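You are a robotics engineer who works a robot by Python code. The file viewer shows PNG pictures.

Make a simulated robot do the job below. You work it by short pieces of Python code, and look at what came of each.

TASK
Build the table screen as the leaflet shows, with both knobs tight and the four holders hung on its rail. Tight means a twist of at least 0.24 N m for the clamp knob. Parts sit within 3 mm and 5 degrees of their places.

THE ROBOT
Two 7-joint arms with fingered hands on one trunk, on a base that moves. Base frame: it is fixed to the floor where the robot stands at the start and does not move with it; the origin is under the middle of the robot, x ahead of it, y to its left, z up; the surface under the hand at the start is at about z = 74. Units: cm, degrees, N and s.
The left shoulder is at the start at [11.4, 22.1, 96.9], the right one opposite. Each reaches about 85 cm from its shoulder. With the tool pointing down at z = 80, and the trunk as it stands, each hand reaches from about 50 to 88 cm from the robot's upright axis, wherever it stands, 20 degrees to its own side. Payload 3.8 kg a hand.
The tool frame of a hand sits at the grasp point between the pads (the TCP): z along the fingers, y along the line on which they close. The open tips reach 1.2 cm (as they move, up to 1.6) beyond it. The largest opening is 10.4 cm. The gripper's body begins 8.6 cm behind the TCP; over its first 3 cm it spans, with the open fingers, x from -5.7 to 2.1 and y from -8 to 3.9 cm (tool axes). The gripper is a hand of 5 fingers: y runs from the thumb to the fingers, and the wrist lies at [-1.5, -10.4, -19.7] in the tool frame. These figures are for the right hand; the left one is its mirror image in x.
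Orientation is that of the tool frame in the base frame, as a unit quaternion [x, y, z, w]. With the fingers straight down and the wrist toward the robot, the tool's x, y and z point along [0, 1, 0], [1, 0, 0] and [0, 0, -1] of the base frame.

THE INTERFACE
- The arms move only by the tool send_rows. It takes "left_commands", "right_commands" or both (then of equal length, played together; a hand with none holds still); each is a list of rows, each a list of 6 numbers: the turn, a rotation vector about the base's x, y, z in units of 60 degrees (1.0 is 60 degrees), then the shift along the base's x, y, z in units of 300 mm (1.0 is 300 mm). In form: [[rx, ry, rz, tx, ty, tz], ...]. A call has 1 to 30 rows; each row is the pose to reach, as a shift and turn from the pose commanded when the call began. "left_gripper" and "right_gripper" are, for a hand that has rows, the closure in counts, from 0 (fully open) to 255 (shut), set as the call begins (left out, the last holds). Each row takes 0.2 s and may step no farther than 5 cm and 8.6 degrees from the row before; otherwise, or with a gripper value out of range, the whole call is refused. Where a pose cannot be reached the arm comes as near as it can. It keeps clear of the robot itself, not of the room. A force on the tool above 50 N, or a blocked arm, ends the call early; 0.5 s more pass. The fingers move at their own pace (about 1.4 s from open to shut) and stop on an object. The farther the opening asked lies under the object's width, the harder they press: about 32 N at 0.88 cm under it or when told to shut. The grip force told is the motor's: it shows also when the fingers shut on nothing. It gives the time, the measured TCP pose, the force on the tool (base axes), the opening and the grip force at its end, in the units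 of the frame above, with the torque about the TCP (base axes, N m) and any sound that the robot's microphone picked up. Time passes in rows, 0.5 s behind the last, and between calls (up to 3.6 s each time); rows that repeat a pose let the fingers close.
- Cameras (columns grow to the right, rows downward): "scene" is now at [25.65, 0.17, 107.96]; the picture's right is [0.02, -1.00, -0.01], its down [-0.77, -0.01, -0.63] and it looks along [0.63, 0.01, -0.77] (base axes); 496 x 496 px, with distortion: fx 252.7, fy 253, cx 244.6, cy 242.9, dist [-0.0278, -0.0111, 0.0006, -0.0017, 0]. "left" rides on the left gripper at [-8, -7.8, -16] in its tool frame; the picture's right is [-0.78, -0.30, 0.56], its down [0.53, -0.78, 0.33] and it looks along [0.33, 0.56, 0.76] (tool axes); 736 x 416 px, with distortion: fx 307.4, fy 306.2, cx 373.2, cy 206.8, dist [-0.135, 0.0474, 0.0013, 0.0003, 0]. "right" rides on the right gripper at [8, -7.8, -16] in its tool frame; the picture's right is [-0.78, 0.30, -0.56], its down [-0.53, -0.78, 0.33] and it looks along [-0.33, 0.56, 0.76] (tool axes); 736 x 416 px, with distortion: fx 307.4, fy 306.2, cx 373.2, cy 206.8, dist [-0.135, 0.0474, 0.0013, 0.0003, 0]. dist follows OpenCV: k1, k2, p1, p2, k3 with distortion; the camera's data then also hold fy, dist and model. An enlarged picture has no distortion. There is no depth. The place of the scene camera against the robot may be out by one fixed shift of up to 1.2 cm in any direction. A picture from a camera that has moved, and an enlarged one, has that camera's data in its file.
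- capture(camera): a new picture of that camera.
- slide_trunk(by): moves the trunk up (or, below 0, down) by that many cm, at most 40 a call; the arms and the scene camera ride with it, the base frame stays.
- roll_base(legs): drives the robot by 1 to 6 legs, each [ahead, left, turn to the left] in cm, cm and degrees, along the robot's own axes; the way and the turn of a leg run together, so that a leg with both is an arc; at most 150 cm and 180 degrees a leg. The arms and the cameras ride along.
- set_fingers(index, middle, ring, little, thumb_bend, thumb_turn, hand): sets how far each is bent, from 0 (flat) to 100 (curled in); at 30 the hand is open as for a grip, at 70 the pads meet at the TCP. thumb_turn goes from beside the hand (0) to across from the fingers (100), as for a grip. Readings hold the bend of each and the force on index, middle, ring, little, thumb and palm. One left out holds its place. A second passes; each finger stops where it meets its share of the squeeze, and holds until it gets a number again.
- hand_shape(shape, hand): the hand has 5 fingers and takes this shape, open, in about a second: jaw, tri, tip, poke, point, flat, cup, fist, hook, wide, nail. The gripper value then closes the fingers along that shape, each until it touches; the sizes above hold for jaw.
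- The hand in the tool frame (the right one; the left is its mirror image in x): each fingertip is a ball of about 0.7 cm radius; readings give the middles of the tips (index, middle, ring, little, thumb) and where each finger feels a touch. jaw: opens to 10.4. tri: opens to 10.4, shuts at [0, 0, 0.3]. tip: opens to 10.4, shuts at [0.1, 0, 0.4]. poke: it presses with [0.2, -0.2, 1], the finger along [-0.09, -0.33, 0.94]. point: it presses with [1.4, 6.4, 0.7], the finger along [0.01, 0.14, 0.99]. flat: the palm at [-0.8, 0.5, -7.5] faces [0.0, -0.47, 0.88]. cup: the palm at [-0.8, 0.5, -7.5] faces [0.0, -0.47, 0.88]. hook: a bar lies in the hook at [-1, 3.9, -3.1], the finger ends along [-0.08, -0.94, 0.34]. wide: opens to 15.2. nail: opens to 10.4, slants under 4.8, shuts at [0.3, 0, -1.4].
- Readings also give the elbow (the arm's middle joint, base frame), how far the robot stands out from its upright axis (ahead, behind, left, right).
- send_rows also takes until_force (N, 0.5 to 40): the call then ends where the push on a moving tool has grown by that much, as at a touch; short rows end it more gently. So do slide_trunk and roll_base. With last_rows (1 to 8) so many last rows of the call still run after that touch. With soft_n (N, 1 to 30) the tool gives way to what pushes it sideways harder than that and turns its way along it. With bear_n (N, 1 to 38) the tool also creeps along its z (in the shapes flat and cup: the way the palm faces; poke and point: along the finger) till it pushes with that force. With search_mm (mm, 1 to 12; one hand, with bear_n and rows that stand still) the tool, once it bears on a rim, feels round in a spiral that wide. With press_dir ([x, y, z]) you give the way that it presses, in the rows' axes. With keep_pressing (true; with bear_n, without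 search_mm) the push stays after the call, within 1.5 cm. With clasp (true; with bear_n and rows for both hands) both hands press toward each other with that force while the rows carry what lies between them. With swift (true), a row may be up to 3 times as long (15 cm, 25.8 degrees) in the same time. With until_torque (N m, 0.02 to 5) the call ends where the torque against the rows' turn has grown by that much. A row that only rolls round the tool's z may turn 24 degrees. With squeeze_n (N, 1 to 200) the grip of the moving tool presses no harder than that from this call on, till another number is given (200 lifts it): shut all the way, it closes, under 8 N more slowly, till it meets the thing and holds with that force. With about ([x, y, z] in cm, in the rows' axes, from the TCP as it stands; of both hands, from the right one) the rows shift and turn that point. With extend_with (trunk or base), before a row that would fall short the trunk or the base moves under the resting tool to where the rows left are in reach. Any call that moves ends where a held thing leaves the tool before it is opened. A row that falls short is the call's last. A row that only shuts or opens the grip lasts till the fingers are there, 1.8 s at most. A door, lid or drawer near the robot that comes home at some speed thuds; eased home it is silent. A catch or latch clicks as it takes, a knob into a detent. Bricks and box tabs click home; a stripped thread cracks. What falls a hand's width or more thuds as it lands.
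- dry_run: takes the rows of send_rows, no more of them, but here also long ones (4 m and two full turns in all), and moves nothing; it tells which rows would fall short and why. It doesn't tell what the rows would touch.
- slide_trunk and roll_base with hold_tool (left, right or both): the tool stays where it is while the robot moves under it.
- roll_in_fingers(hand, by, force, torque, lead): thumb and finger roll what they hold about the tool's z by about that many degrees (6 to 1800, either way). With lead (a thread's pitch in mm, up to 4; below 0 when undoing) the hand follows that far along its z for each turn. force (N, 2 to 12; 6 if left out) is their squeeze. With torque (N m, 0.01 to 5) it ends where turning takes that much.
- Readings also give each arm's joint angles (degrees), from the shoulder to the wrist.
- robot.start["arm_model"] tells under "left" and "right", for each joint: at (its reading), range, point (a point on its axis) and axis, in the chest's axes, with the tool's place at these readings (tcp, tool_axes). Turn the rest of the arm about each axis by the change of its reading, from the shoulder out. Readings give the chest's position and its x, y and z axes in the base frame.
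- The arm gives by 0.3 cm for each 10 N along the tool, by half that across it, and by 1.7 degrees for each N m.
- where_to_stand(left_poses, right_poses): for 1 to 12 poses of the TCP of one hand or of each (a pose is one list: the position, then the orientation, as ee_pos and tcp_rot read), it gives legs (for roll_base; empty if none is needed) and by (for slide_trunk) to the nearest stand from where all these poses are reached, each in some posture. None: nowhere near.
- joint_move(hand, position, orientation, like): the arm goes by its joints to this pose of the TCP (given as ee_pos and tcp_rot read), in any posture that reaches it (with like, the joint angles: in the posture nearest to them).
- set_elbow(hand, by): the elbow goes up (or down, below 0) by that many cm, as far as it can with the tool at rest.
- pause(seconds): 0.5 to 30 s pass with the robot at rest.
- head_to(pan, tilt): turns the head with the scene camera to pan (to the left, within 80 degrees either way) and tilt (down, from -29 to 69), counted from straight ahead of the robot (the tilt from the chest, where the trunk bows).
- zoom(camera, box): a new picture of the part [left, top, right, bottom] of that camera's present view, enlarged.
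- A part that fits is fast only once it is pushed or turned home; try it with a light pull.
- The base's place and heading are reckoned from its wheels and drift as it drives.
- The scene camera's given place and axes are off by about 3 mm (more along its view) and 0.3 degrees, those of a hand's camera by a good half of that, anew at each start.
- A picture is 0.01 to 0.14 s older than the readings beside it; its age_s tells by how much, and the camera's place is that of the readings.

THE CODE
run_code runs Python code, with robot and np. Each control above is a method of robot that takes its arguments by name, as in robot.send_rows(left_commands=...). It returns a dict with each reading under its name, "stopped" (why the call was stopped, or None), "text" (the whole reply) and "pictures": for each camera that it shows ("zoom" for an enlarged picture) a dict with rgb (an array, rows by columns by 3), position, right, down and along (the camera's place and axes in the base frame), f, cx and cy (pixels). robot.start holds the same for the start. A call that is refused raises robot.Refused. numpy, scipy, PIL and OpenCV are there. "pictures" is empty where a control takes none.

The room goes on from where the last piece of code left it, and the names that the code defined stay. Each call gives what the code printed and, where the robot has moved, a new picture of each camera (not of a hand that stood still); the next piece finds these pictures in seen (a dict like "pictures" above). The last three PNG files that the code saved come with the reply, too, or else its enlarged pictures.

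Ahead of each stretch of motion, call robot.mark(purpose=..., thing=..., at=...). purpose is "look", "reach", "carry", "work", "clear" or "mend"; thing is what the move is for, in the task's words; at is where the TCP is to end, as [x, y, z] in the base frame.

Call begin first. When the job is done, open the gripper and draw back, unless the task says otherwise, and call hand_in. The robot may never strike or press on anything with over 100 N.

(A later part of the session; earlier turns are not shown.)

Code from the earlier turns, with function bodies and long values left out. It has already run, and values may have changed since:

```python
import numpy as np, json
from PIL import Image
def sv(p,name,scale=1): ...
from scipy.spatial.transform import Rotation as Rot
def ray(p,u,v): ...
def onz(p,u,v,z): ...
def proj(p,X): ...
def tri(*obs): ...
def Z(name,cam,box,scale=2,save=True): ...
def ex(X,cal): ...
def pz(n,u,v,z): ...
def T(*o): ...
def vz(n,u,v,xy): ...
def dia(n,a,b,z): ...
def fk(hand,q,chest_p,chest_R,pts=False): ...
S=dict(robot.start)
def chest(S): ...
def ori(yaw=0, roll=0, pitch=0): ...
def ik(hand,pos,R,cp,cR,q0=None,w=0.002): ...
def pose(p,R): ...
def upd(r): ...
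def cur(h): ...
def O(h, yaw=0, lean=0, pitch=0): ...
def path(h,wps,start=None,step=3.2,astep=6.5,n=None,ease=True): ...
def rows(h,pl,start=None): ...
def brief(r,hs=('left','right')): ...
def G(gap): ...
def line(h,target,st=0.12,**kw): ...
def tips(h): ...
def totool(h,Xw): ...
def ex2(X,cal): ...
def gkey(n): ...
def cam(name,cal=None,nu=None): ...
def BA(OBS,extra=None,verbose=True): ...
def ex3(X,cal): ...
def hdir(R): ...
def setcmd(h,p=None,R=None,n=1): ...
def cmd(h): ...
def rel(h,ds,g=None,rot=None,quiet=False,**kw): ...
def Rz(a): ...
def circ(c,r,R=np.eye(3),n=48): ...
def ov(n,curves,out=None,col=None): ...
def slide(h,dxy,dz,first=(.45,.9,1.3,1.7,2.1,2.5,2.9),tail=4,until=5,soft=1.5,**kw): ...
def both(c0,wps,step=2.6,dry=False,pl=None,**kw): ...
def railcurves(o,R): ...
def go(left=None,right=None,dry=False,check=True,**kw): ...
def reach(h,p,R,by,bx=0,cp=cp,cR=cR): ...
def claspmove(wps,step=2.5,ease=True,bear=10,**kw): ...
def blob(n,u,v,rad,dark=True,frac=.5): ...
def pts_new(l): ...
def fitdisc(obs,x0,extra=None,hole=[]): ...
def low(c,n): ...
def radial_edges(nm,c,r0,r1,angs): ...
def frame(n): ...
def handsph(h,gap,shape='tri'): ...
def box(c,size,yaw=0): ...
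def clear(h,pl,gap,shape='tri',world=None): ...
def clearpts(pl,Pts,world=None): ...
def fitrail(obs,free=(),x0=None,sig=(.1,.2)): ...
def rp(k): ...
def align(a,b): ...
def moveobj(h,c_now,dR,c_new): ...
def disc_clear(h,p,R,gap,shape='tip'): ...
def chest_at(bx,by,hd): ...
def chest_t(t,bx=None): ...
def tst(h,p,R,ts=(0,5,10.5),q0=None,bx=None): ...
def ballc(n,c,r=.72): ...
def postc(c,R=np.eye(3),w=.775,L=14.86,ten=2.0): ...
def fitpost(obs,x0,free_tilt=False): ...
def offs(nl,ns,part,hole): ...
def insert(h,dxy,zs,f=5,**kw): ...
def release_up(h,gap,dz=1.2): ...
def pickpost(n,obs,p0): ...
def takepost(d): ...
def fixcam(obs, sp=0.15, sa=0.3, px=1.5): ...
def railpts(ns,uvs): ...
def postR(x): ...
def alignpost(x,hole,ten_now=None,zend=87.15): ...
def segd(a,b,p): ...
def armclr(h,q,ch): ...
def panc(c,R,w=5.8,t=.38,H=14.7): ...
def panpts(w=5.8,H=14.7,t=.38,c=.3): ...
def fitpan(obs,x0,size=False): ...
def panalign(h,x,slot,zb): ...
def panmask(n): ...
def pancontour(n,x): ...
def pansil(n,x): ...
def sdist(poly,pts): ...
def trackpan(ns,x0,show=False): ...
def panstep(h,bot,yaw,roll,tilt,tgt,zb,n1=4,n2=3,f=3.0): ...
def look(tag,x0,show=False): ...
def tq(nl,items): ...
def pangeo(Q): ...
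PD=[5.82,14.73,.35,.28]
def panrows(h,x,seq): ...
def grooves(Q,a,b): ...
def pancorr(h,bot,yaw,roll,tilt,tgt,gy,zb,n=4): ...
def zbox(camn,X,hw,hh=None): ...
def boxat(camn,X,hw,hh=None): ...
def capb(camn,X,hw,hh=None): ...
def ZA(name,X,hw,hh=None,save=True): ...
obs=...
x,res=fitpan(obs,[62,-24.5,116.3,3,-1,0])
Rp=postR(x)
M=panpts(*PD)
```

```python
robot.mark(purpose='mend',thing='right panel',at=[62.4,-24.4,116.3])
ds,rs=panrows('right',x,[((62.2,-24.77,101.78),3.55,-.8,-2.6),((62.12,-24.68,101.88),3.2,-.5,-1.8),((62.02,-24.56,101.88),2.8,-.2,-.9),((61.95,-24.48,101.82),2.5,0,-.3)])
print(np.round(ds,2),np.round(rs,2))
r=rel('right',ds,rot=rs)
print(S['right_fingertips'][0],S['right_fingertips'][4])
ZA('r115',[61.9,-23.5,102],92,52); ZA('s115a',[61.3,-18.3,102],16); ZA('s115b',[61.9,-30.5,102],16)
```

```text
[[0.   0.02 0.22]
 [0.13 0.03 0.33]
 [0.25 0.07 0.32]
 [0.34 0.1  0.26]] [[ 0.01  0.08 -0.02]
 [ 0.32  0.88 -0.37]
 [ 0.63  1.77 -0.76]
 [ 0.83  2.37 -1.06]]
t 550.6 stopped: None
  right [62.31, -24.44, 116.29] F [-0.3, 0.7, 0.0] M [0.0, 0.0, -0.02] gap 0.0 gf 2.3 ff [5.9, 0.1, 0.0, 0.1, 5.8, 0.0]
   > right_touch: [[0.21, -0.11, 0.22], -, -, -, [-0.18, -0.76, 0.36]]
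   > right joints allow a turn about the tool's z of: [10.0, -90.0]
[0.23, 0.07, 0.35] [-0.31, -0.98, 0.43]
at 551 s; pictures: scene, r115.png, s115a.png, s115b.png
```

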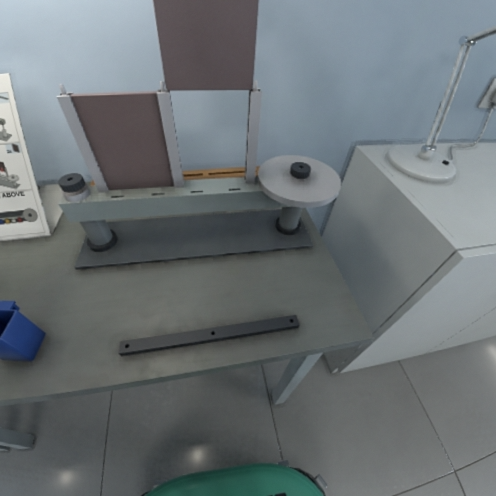

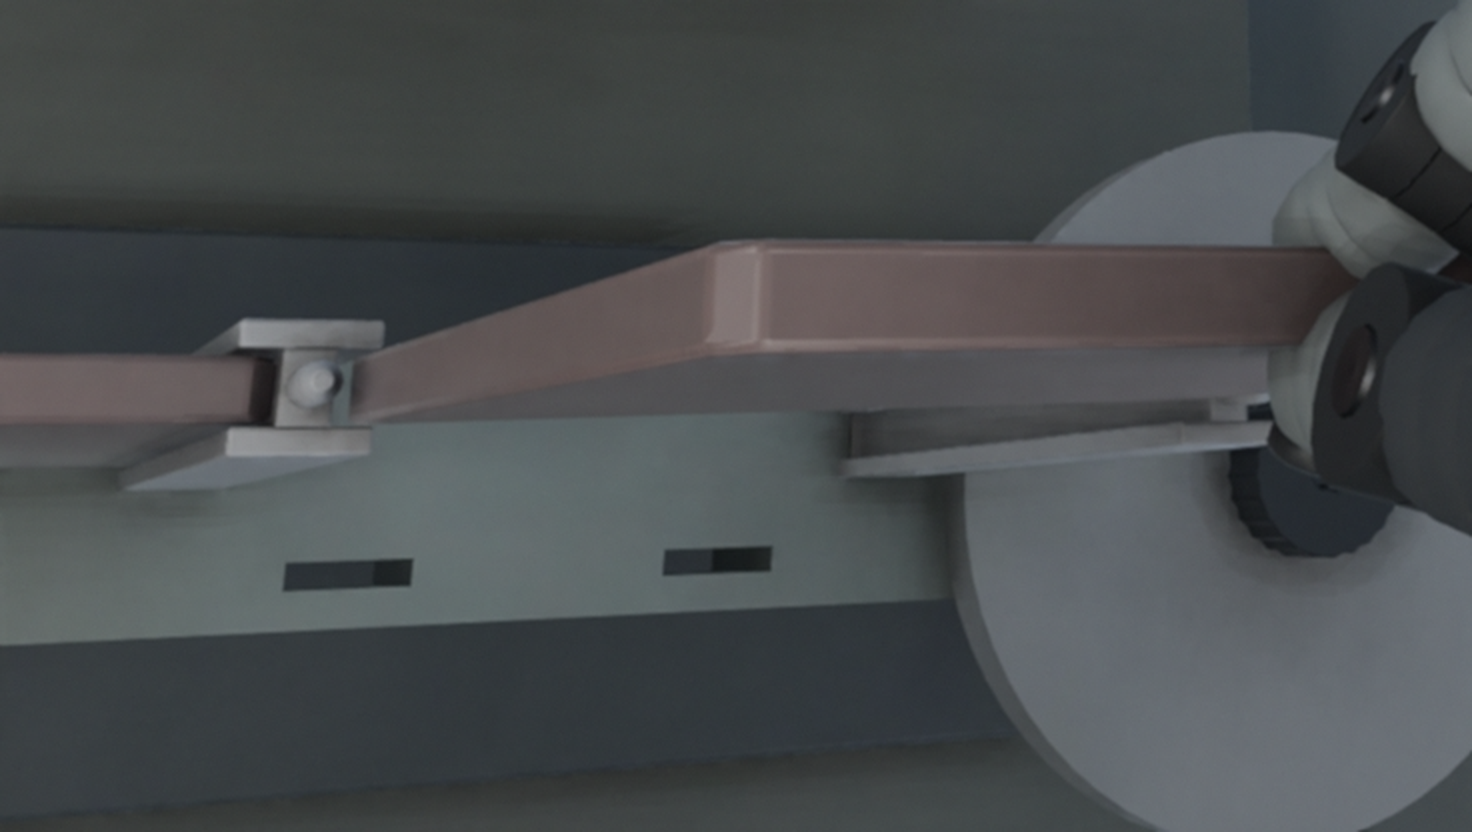

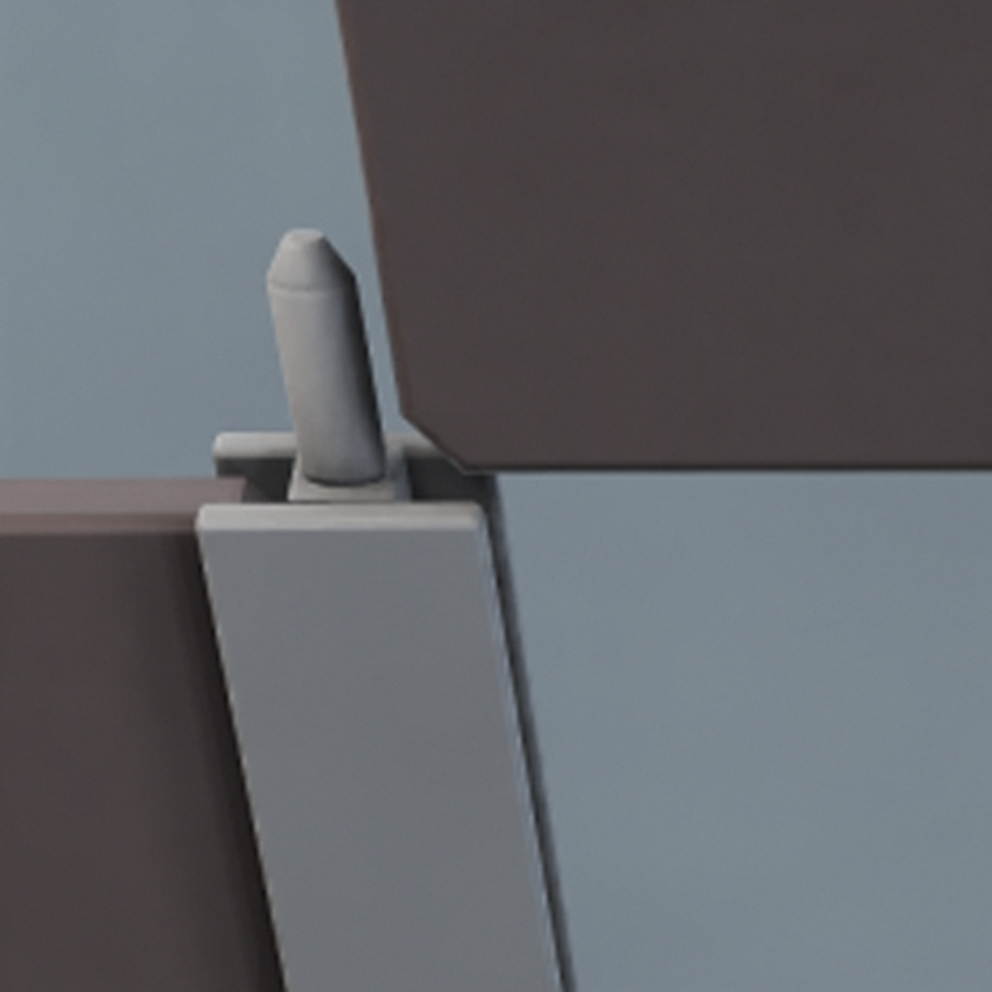

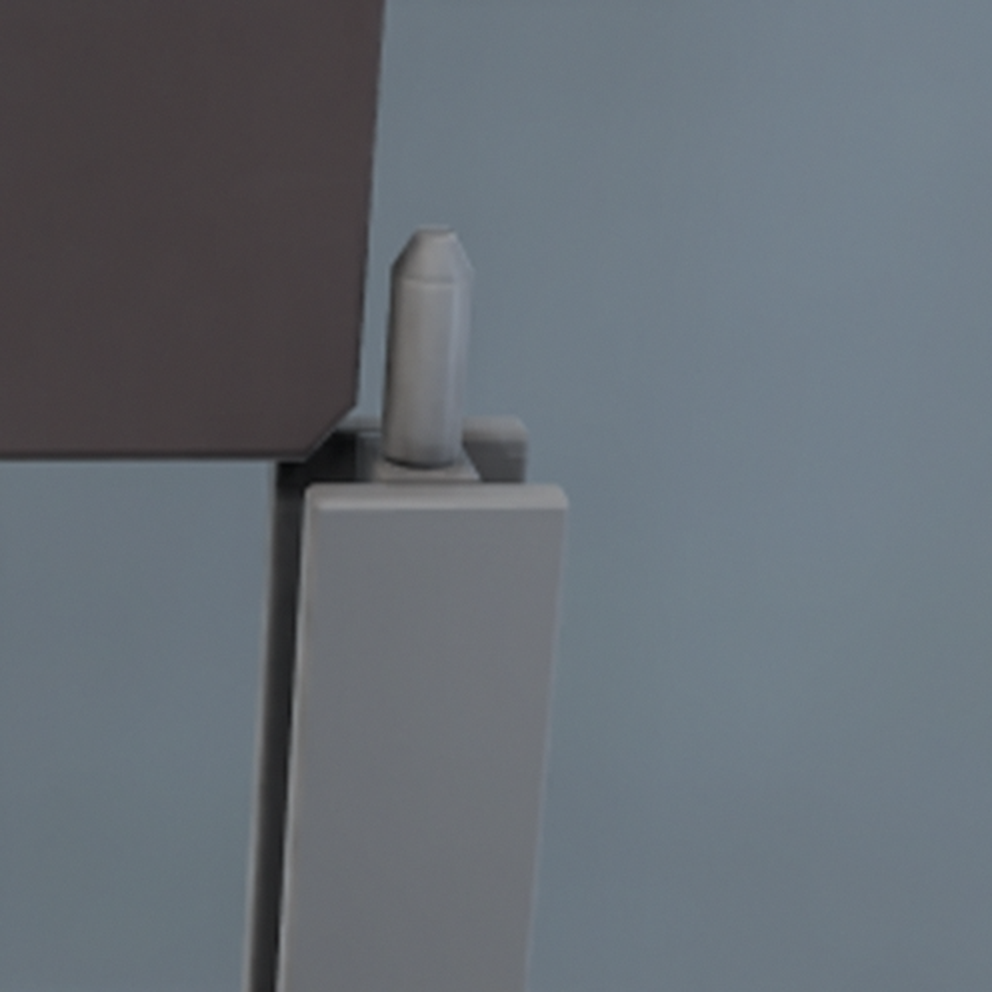

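```python
ZA('r115b',[62.1,-30.2,101.6],25,14);ZA('r115a',[61.7,-18.6,101.6],25,14)
```

```text
at 551 s; pictures: r115b.png, r115a.png
```

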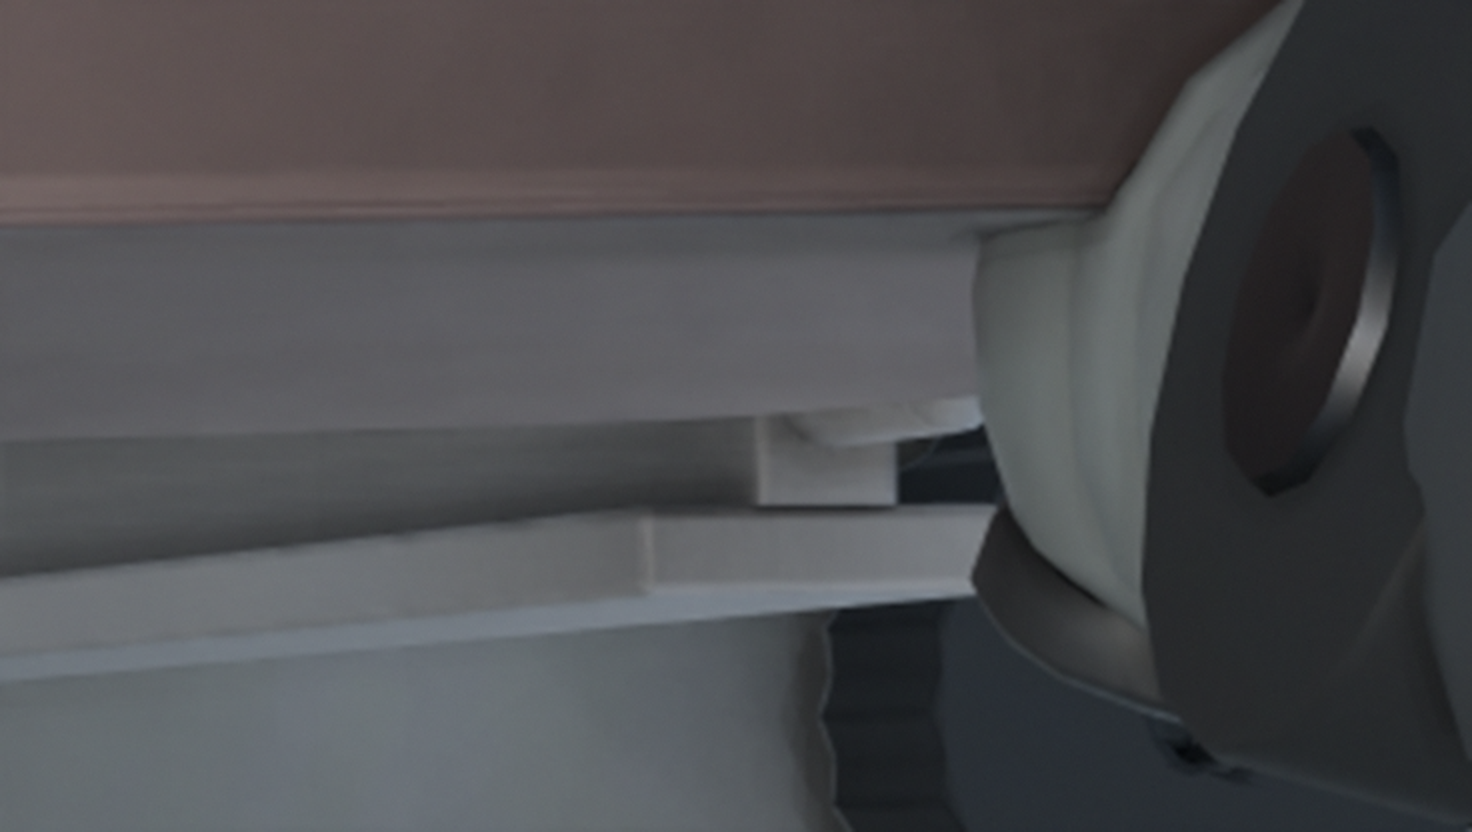

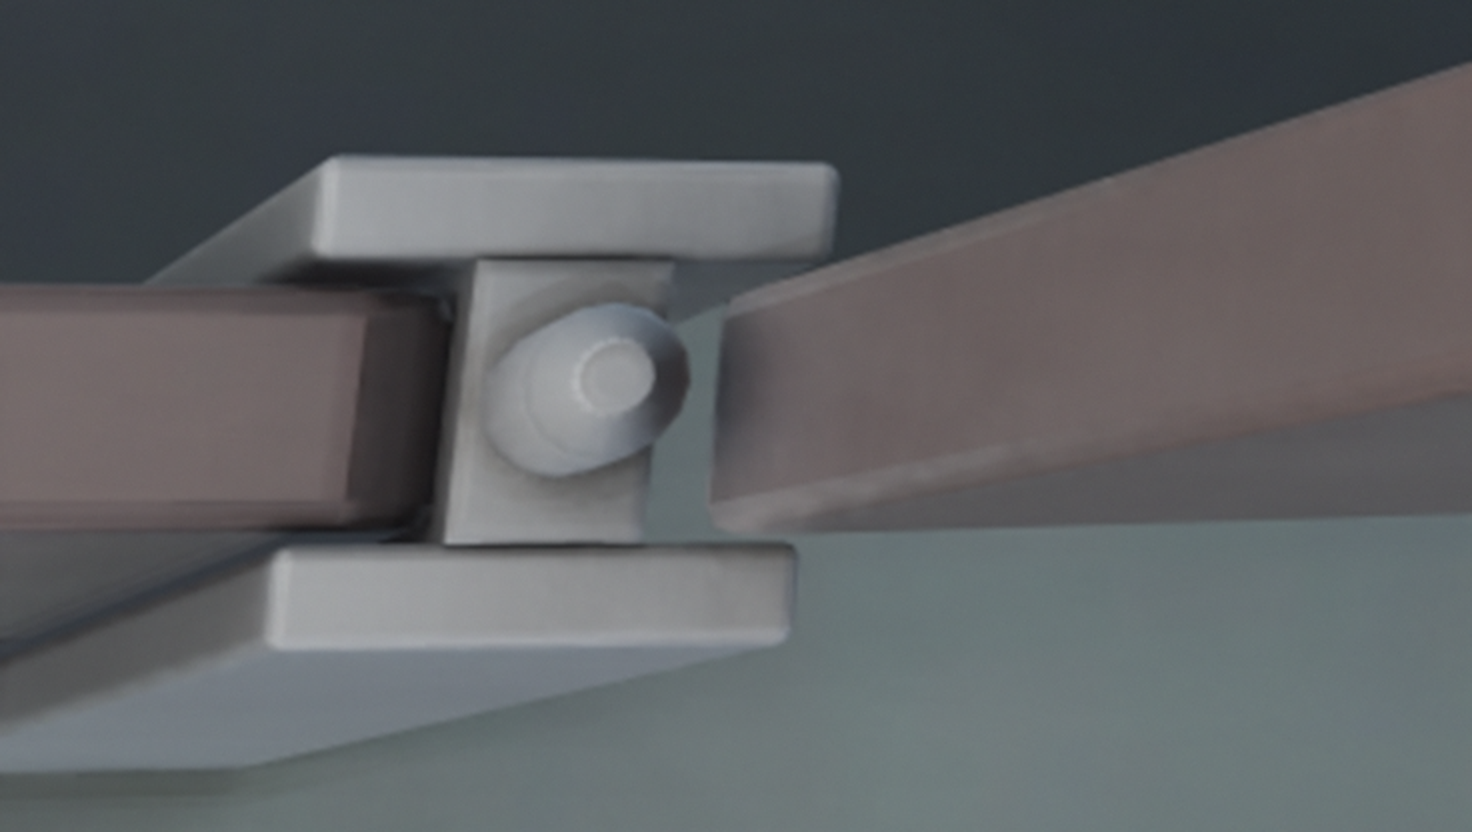

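```python
def swing(h,piv,rv,d,ss=(.35,.7,1),**kw):
    p,R=cur(h); ds=[];rs=[]
    for s in ss:
        dR=Rot.from_rotvec(np.radians(np.array(rv)*s)).as_matrix()
        ds.append(np.array(piv)+dR@(p-piv)-p+np.array(d)*s); rs.append(np.array(rv)*s)
    print(np.round(ds[-1],2)); return rel(h,ds,rot=rs,**kw)
r=swing('right',np.array([61.7,-18.7,101.8]),[0,0,-1.8],[.04,0,-.08])
print(S['right_fingertips'][0],S['right_fingertips'][4])
ZA('r116b',[62.1,-30.2,101.6],25,14);ZA('r116a',[61.7,-18.6,101.6],25,14); ZA('s116',[61.6,-24.4,102],52)
```

```text
[-0.14 -0.02 -0.08]
t 551.2 stopped: None
  right [62.13, -24.29, 116.16] F [0.2, 0.0, -0.6] M [0.01, 0.01, 0.04] gap 0.0 gf 3.1 ff [6.0, 0.0, 0.0, 0.0, 6.0, 0.0]
   > right_touch: [[0.16, -0.11, 0.26], -, -, -, [-0.2, -0.79, 0.4]]
   > right joints allow a turn about the tool's z of: [10.0, -90.0]
[0.23, 0.07, 0.35] [-0.31, -0.98, 0.43]
at 551 s; pictures: scene, r116b.png, r116a.png, s116.png
```

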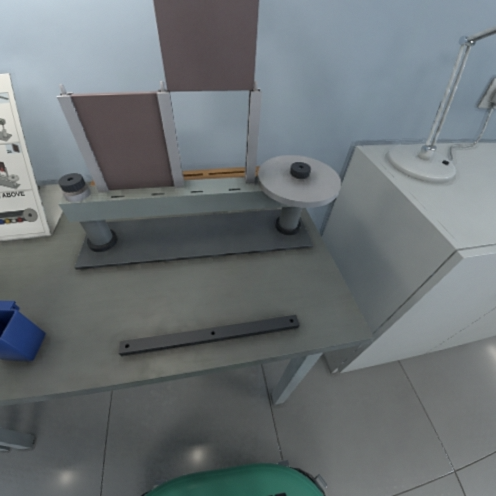

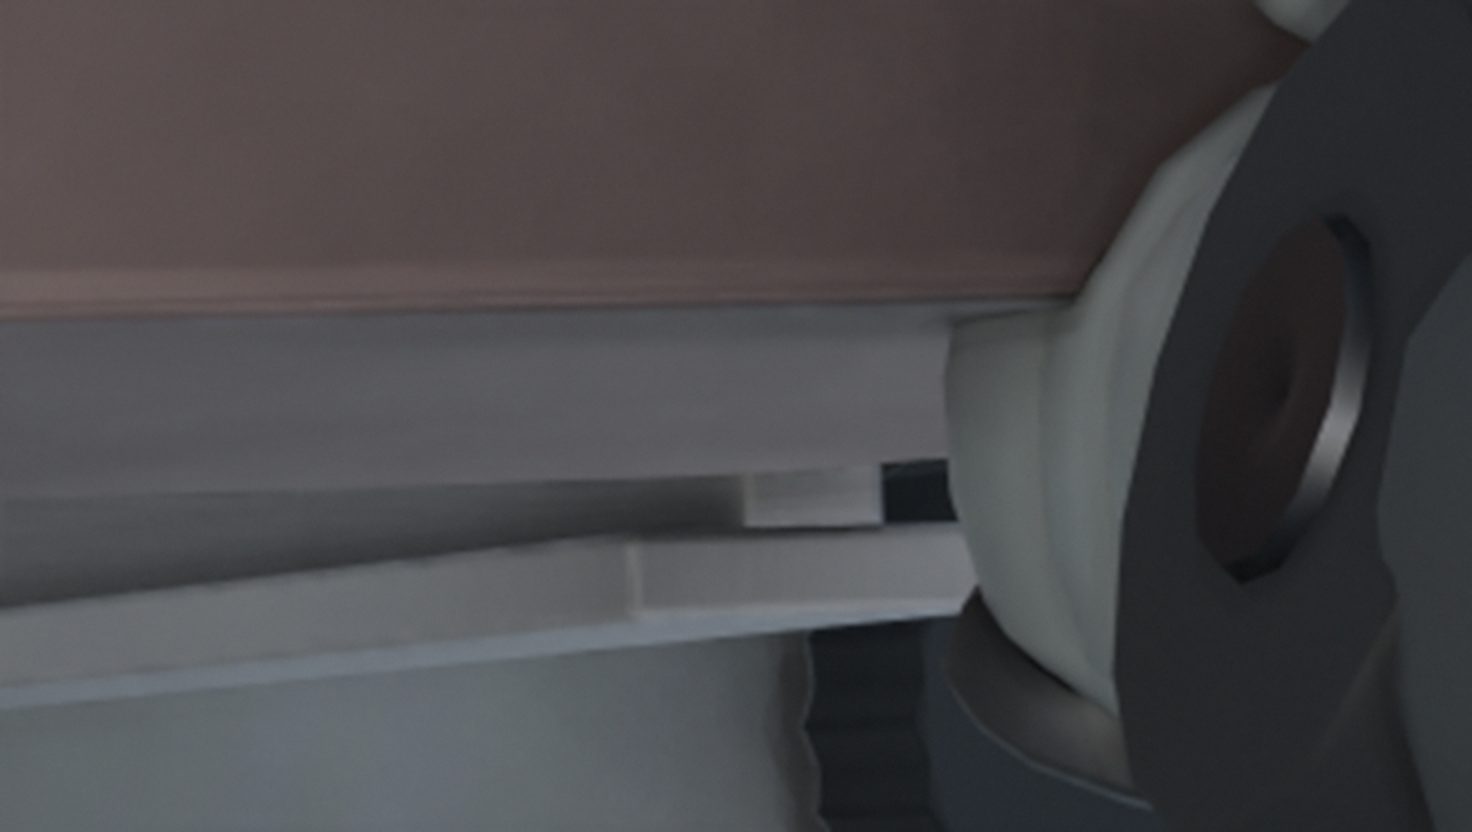

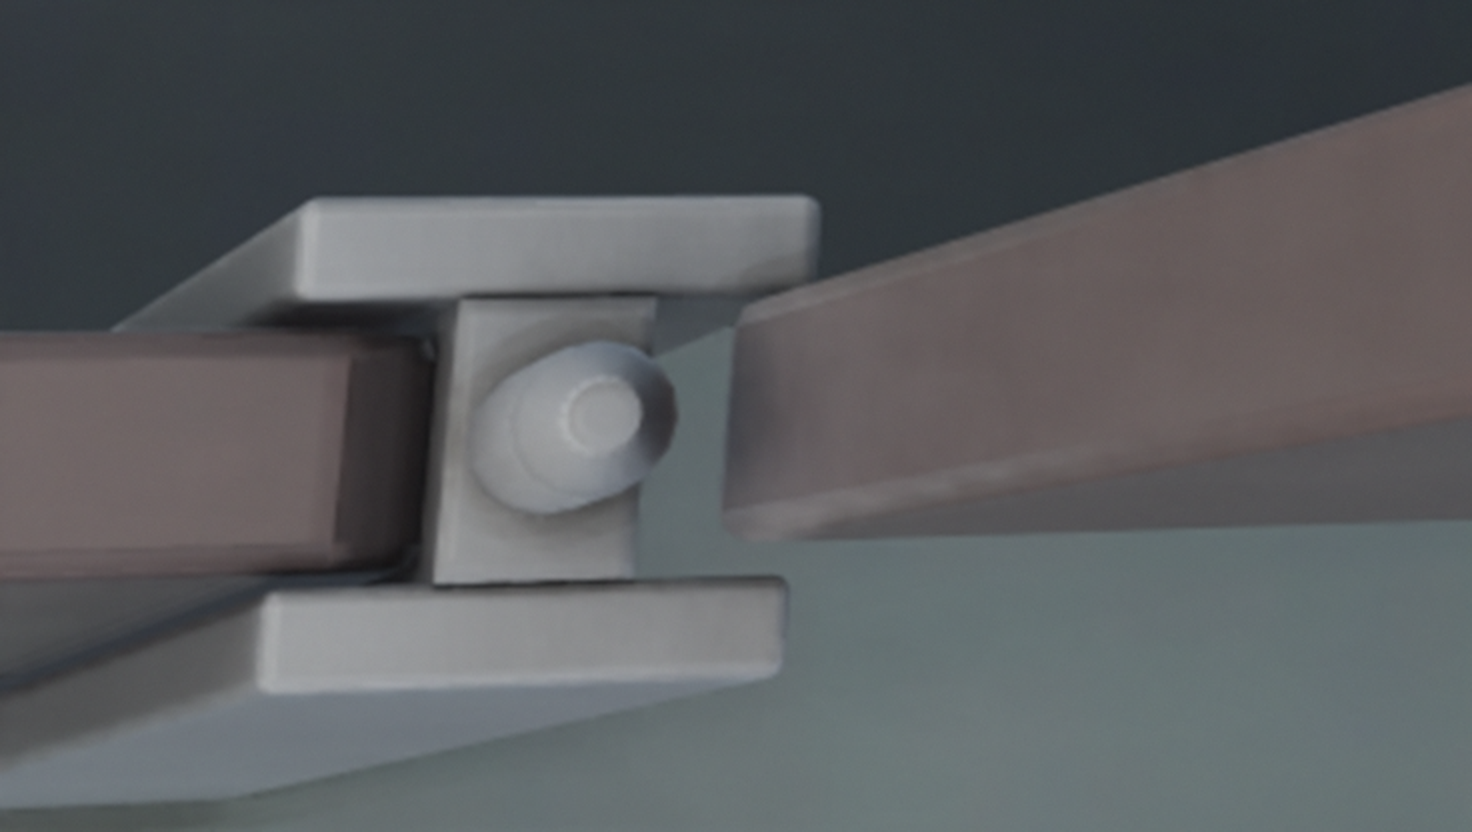

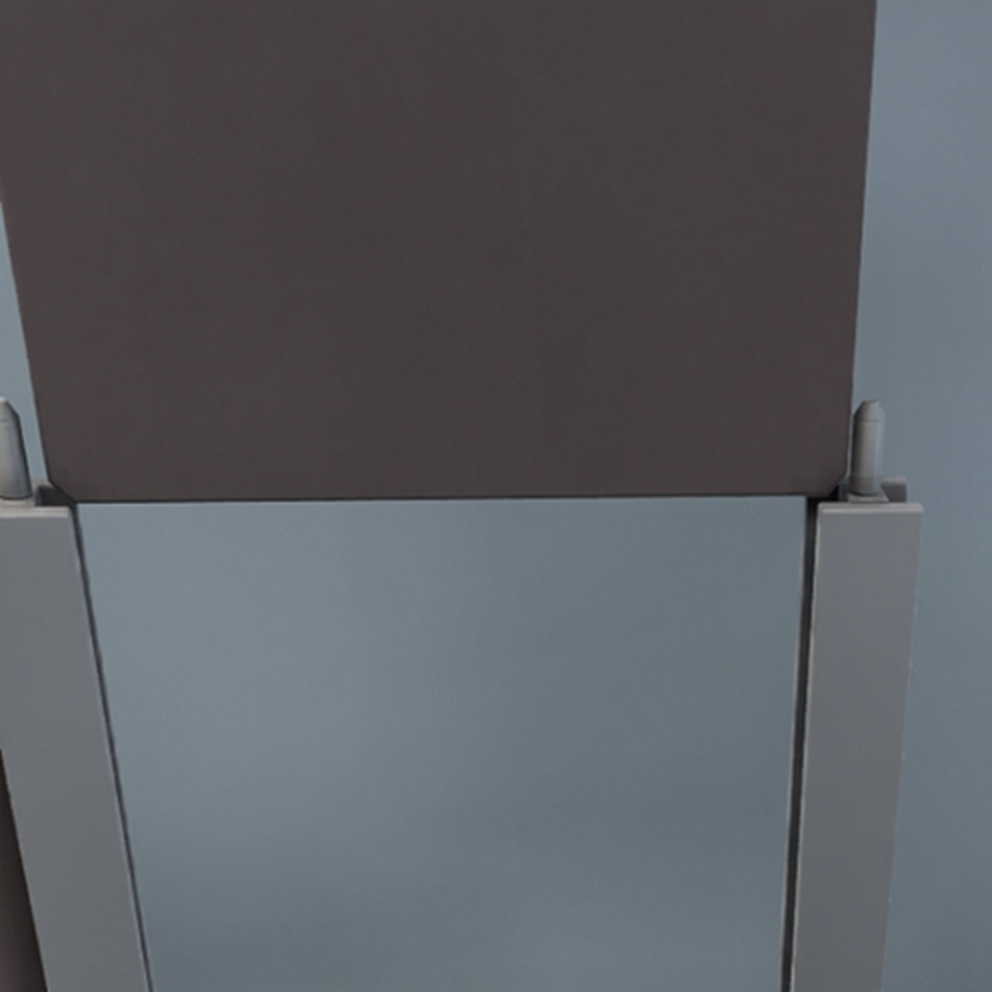

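```python
robot.mark(purpose='carry',thing='right panel',at=[62.05,-24.3,114.8])
d=np.array([-.085,.08,0]); rv=np.array([0,0,-.55])
r=rel('right',[d*.6,d,d+[0,0,-.15],d+[0,0,-.4],d+[0,0,-.75],d+[0,0,-1.2]],rot=[rv*.6]+[rv]*5,until_force=2.6)
print(S['right_fingertips'][0],S['right_fingertips'][4])
ZA('r117b',[62.1,-30.2,101.6],25,14);ZA('r117a',[61.7,-18.6,101.6],25,14); ZA('s117',[61.6,-24.4,102],56)
```

```text
t 552.9 stopped: None
  right [62.23, -24.48, 114.99] F [-0.1, 0.2, -1.4] M [0.04, -0.03, -0.02] gap 0.0 gf 3.2 ff [5.9, 0.1, 0.0, 0.1, 6.0, 0.0]
   > right_touch: [[0.22, -0.08, 0.27], -, -, -, [-0.24, -0.84, 0.43]]
   > right joints allow a turn about the tool's z of: [20.0, -100.0]
[0.23, 0.07, 0.35] [-0.31, -0.98, 0.43]
at 553 s; pictures: scene, right, r117b.png, r117a.png, s117.png
```

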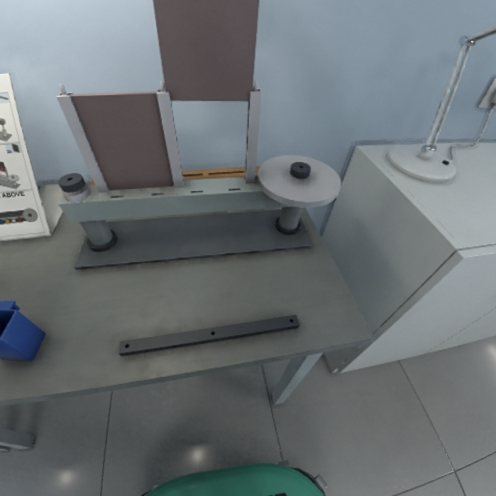

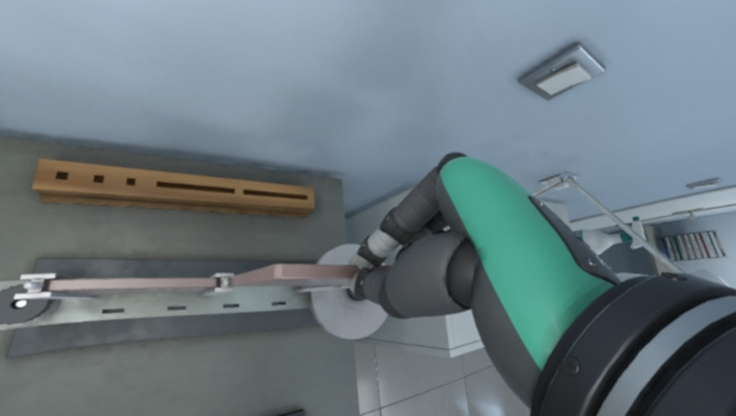

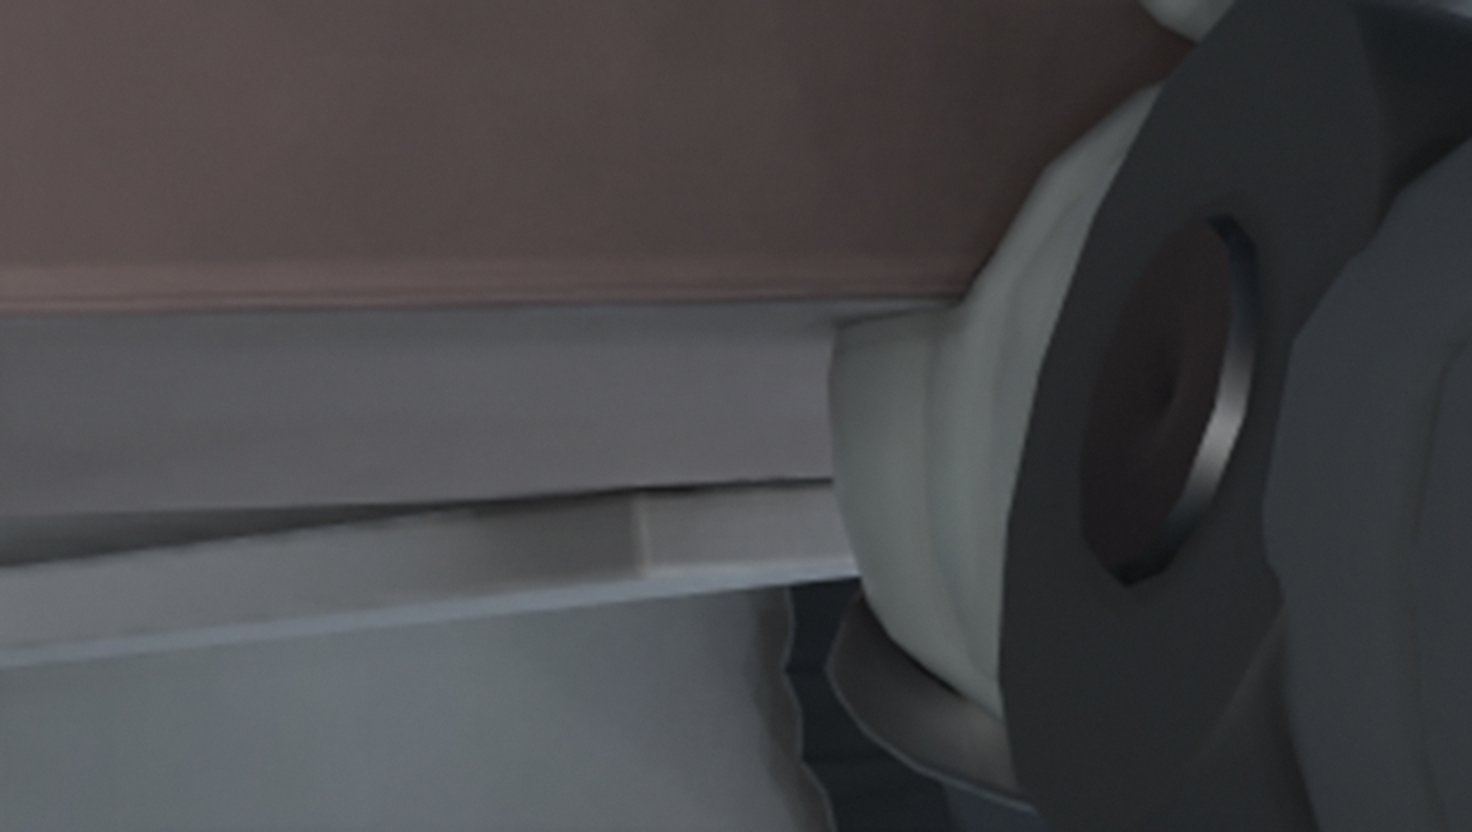

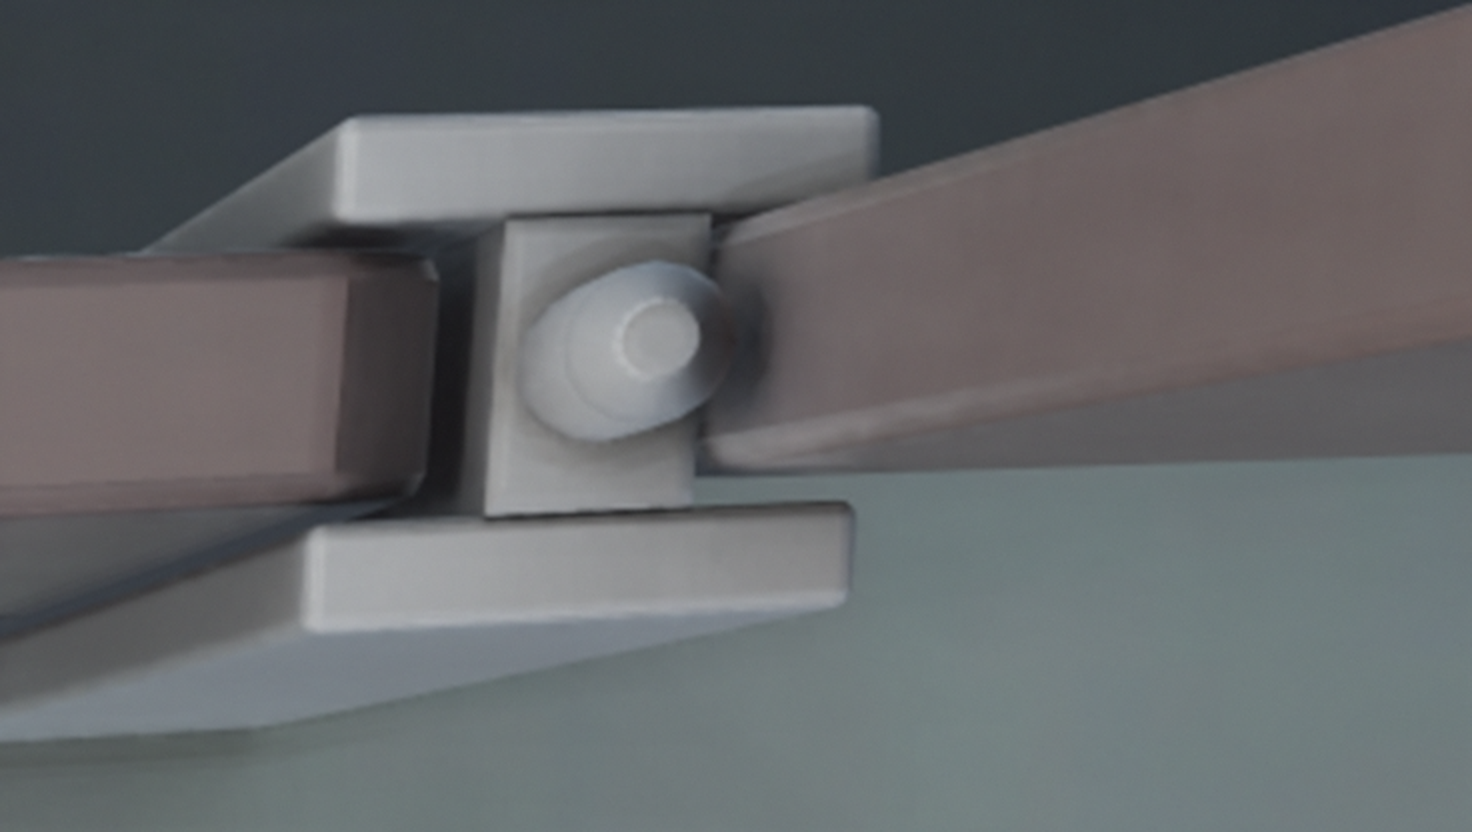

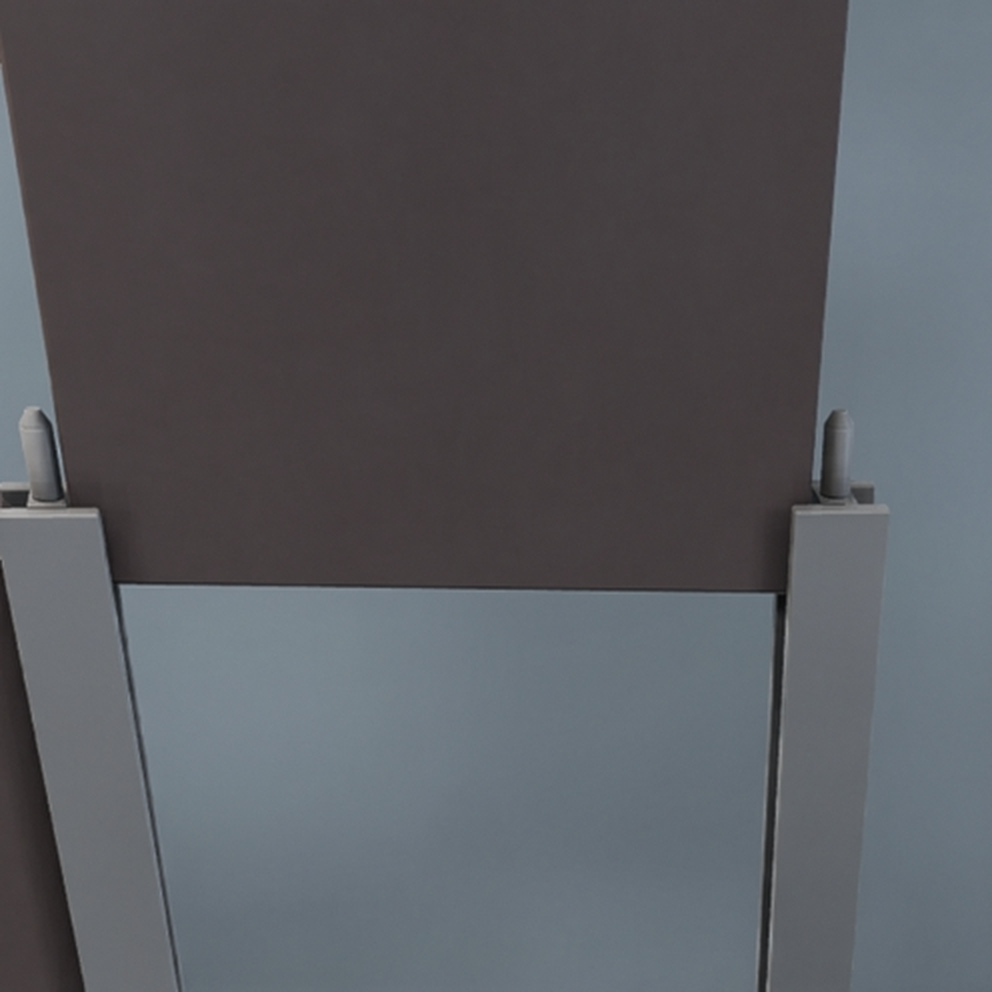

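```python
p,R=cur('right'); print([ (p+R@np.array(t)+[0,0,-13.9]).round(1) for t in S['right_fingertips']])
robot.mark(purpose='carry',thing='right panel',at=[62.2,-24.45,101.1])
zs=[-.8,-2,-3.5,-5,-6.5,-8,-9.5,-11,-12.3,-13.2,-13.7,-14.0,-14.3]
r=rel('right',[[0,0,z] for z in zs],until_force=3.5)
print(S['right_fingertips'][0],S['right_fingertips'][4])
ZA('s118',[61.6,-24.4,95],70); ZA('r118',[61.9,-24,98],150,85)
```

```text
[array([ 62.4, -24.3, 100.7]), array([ 62. , -25.2, 106.5]), array([ 61.1, -26.5, 107.3]), array([ 60.5, -27.5, 107.8]), array([ 61.2, -24.3, 100.7])]
t 559.3 stopped: stopped in row 13 (right hand): the force on the tool changed by as much as was asked; the commanded pose now lies on the row's line, as far along as the tool got
  right [62.07, -24.31, 101.25] F [0.5, 0.2, 0.0] M [0.02, -0.01, 0.01] gap 0.0 gf 2.9 ff [7.3, 0.1, 0.0, 0.1, 6.5, 0.1]
   > right_touch: [[0.27, -0.14, 0.29], -, -, -, [-0.23, -0.72, 0.44]]
   > right joints allow a turn about the tool's z of: [50.0, -130.0]
   > stopped in row 13 (right hand): the force on the tool changed by as much as was asked; the commanded pose now lies on the row's line, as far along as the tool got
[0.23, 0.07, 0.35] [-0.31, -0.98, 0.43]
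at 559 s; pictures: scene, right, s118.png, r118.png
```

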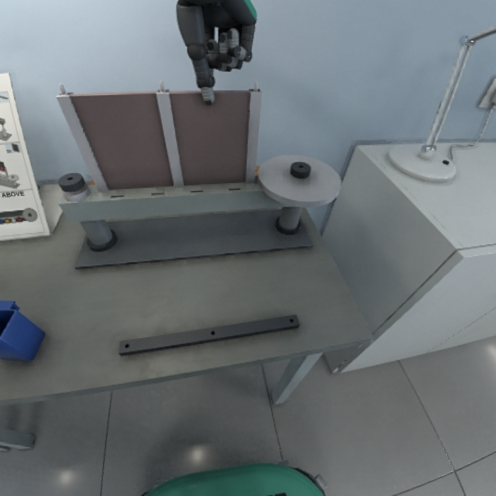

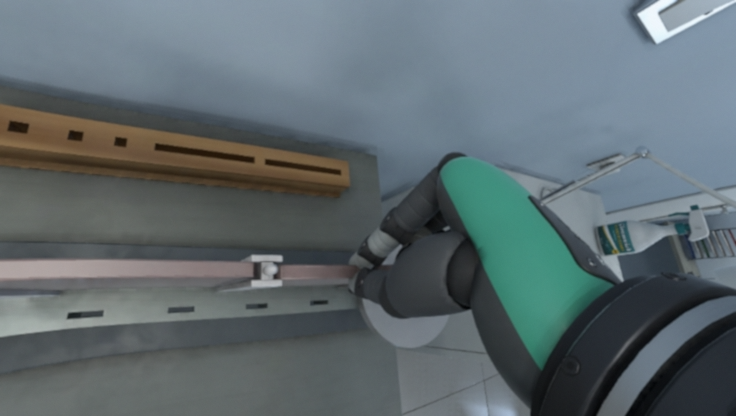

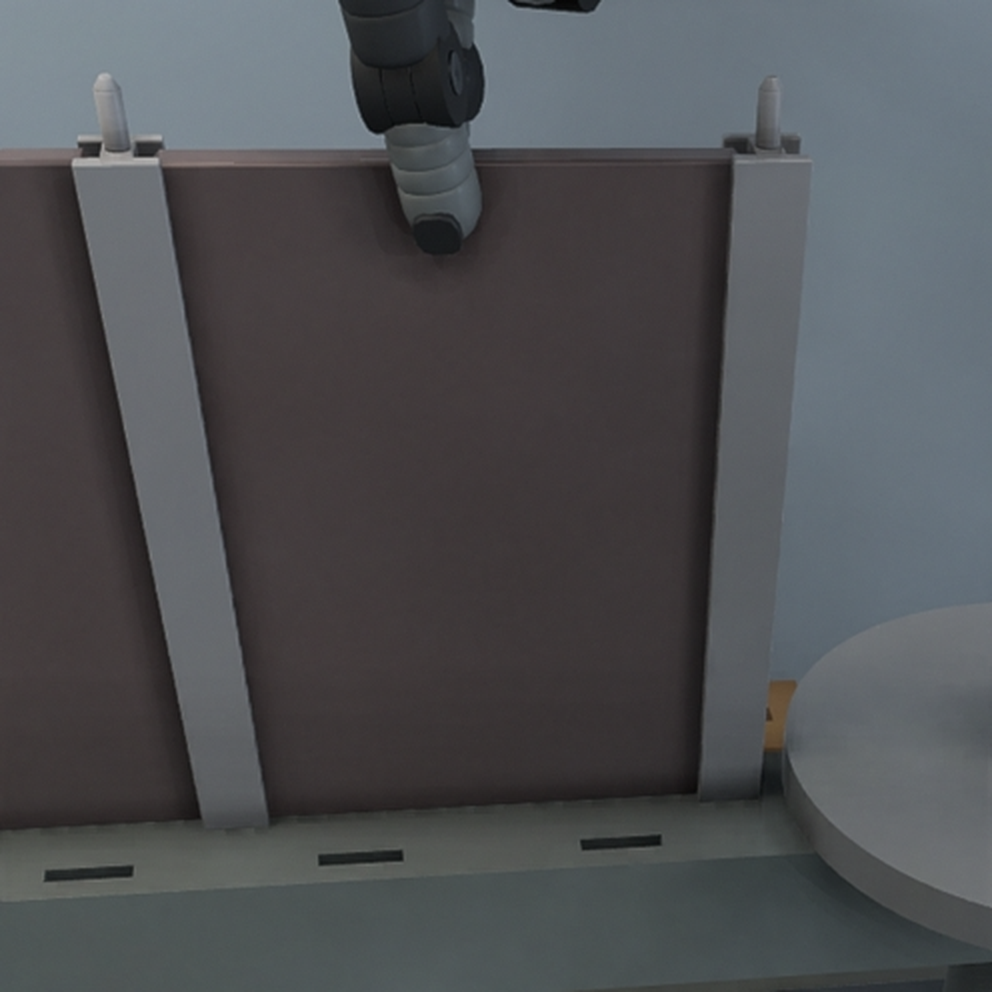

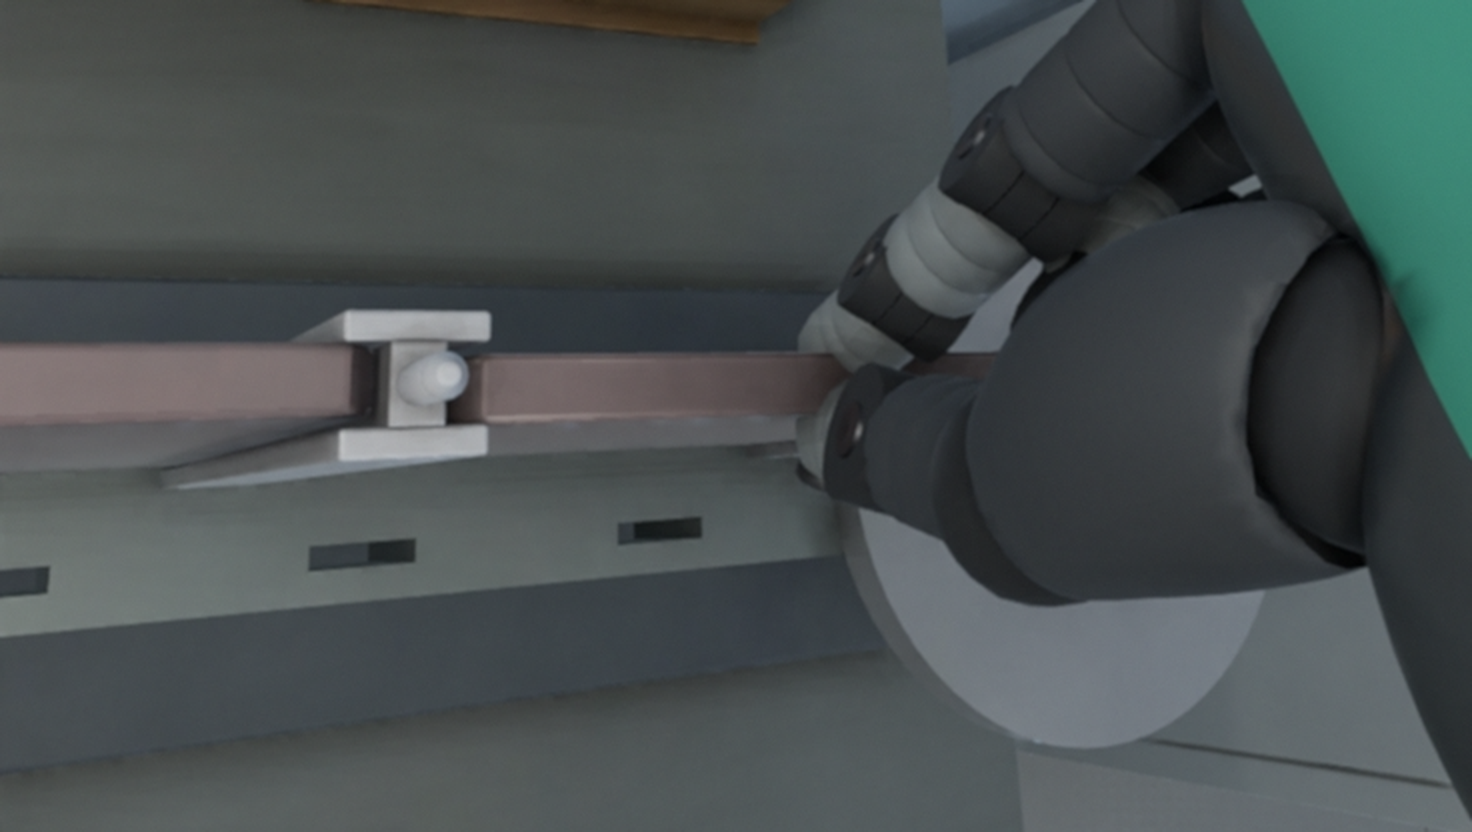

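```python
ZA('s119',[39.4,-22.8,75.3],100)
c=robot.capture(camera='left')['pictures']['left']; Image.fromarray(np.asarray(c['rgb']).astype('uint8')).save('l119full.png'); print(proj(c,[[38.5,-10.4,75.3],[40.2,-35.3,75.3]]))
```

```text
[[ 723.114  433.648]
 [1883.314  324.976]]
at 559 s; pictures: s119.png, l119full.png
```

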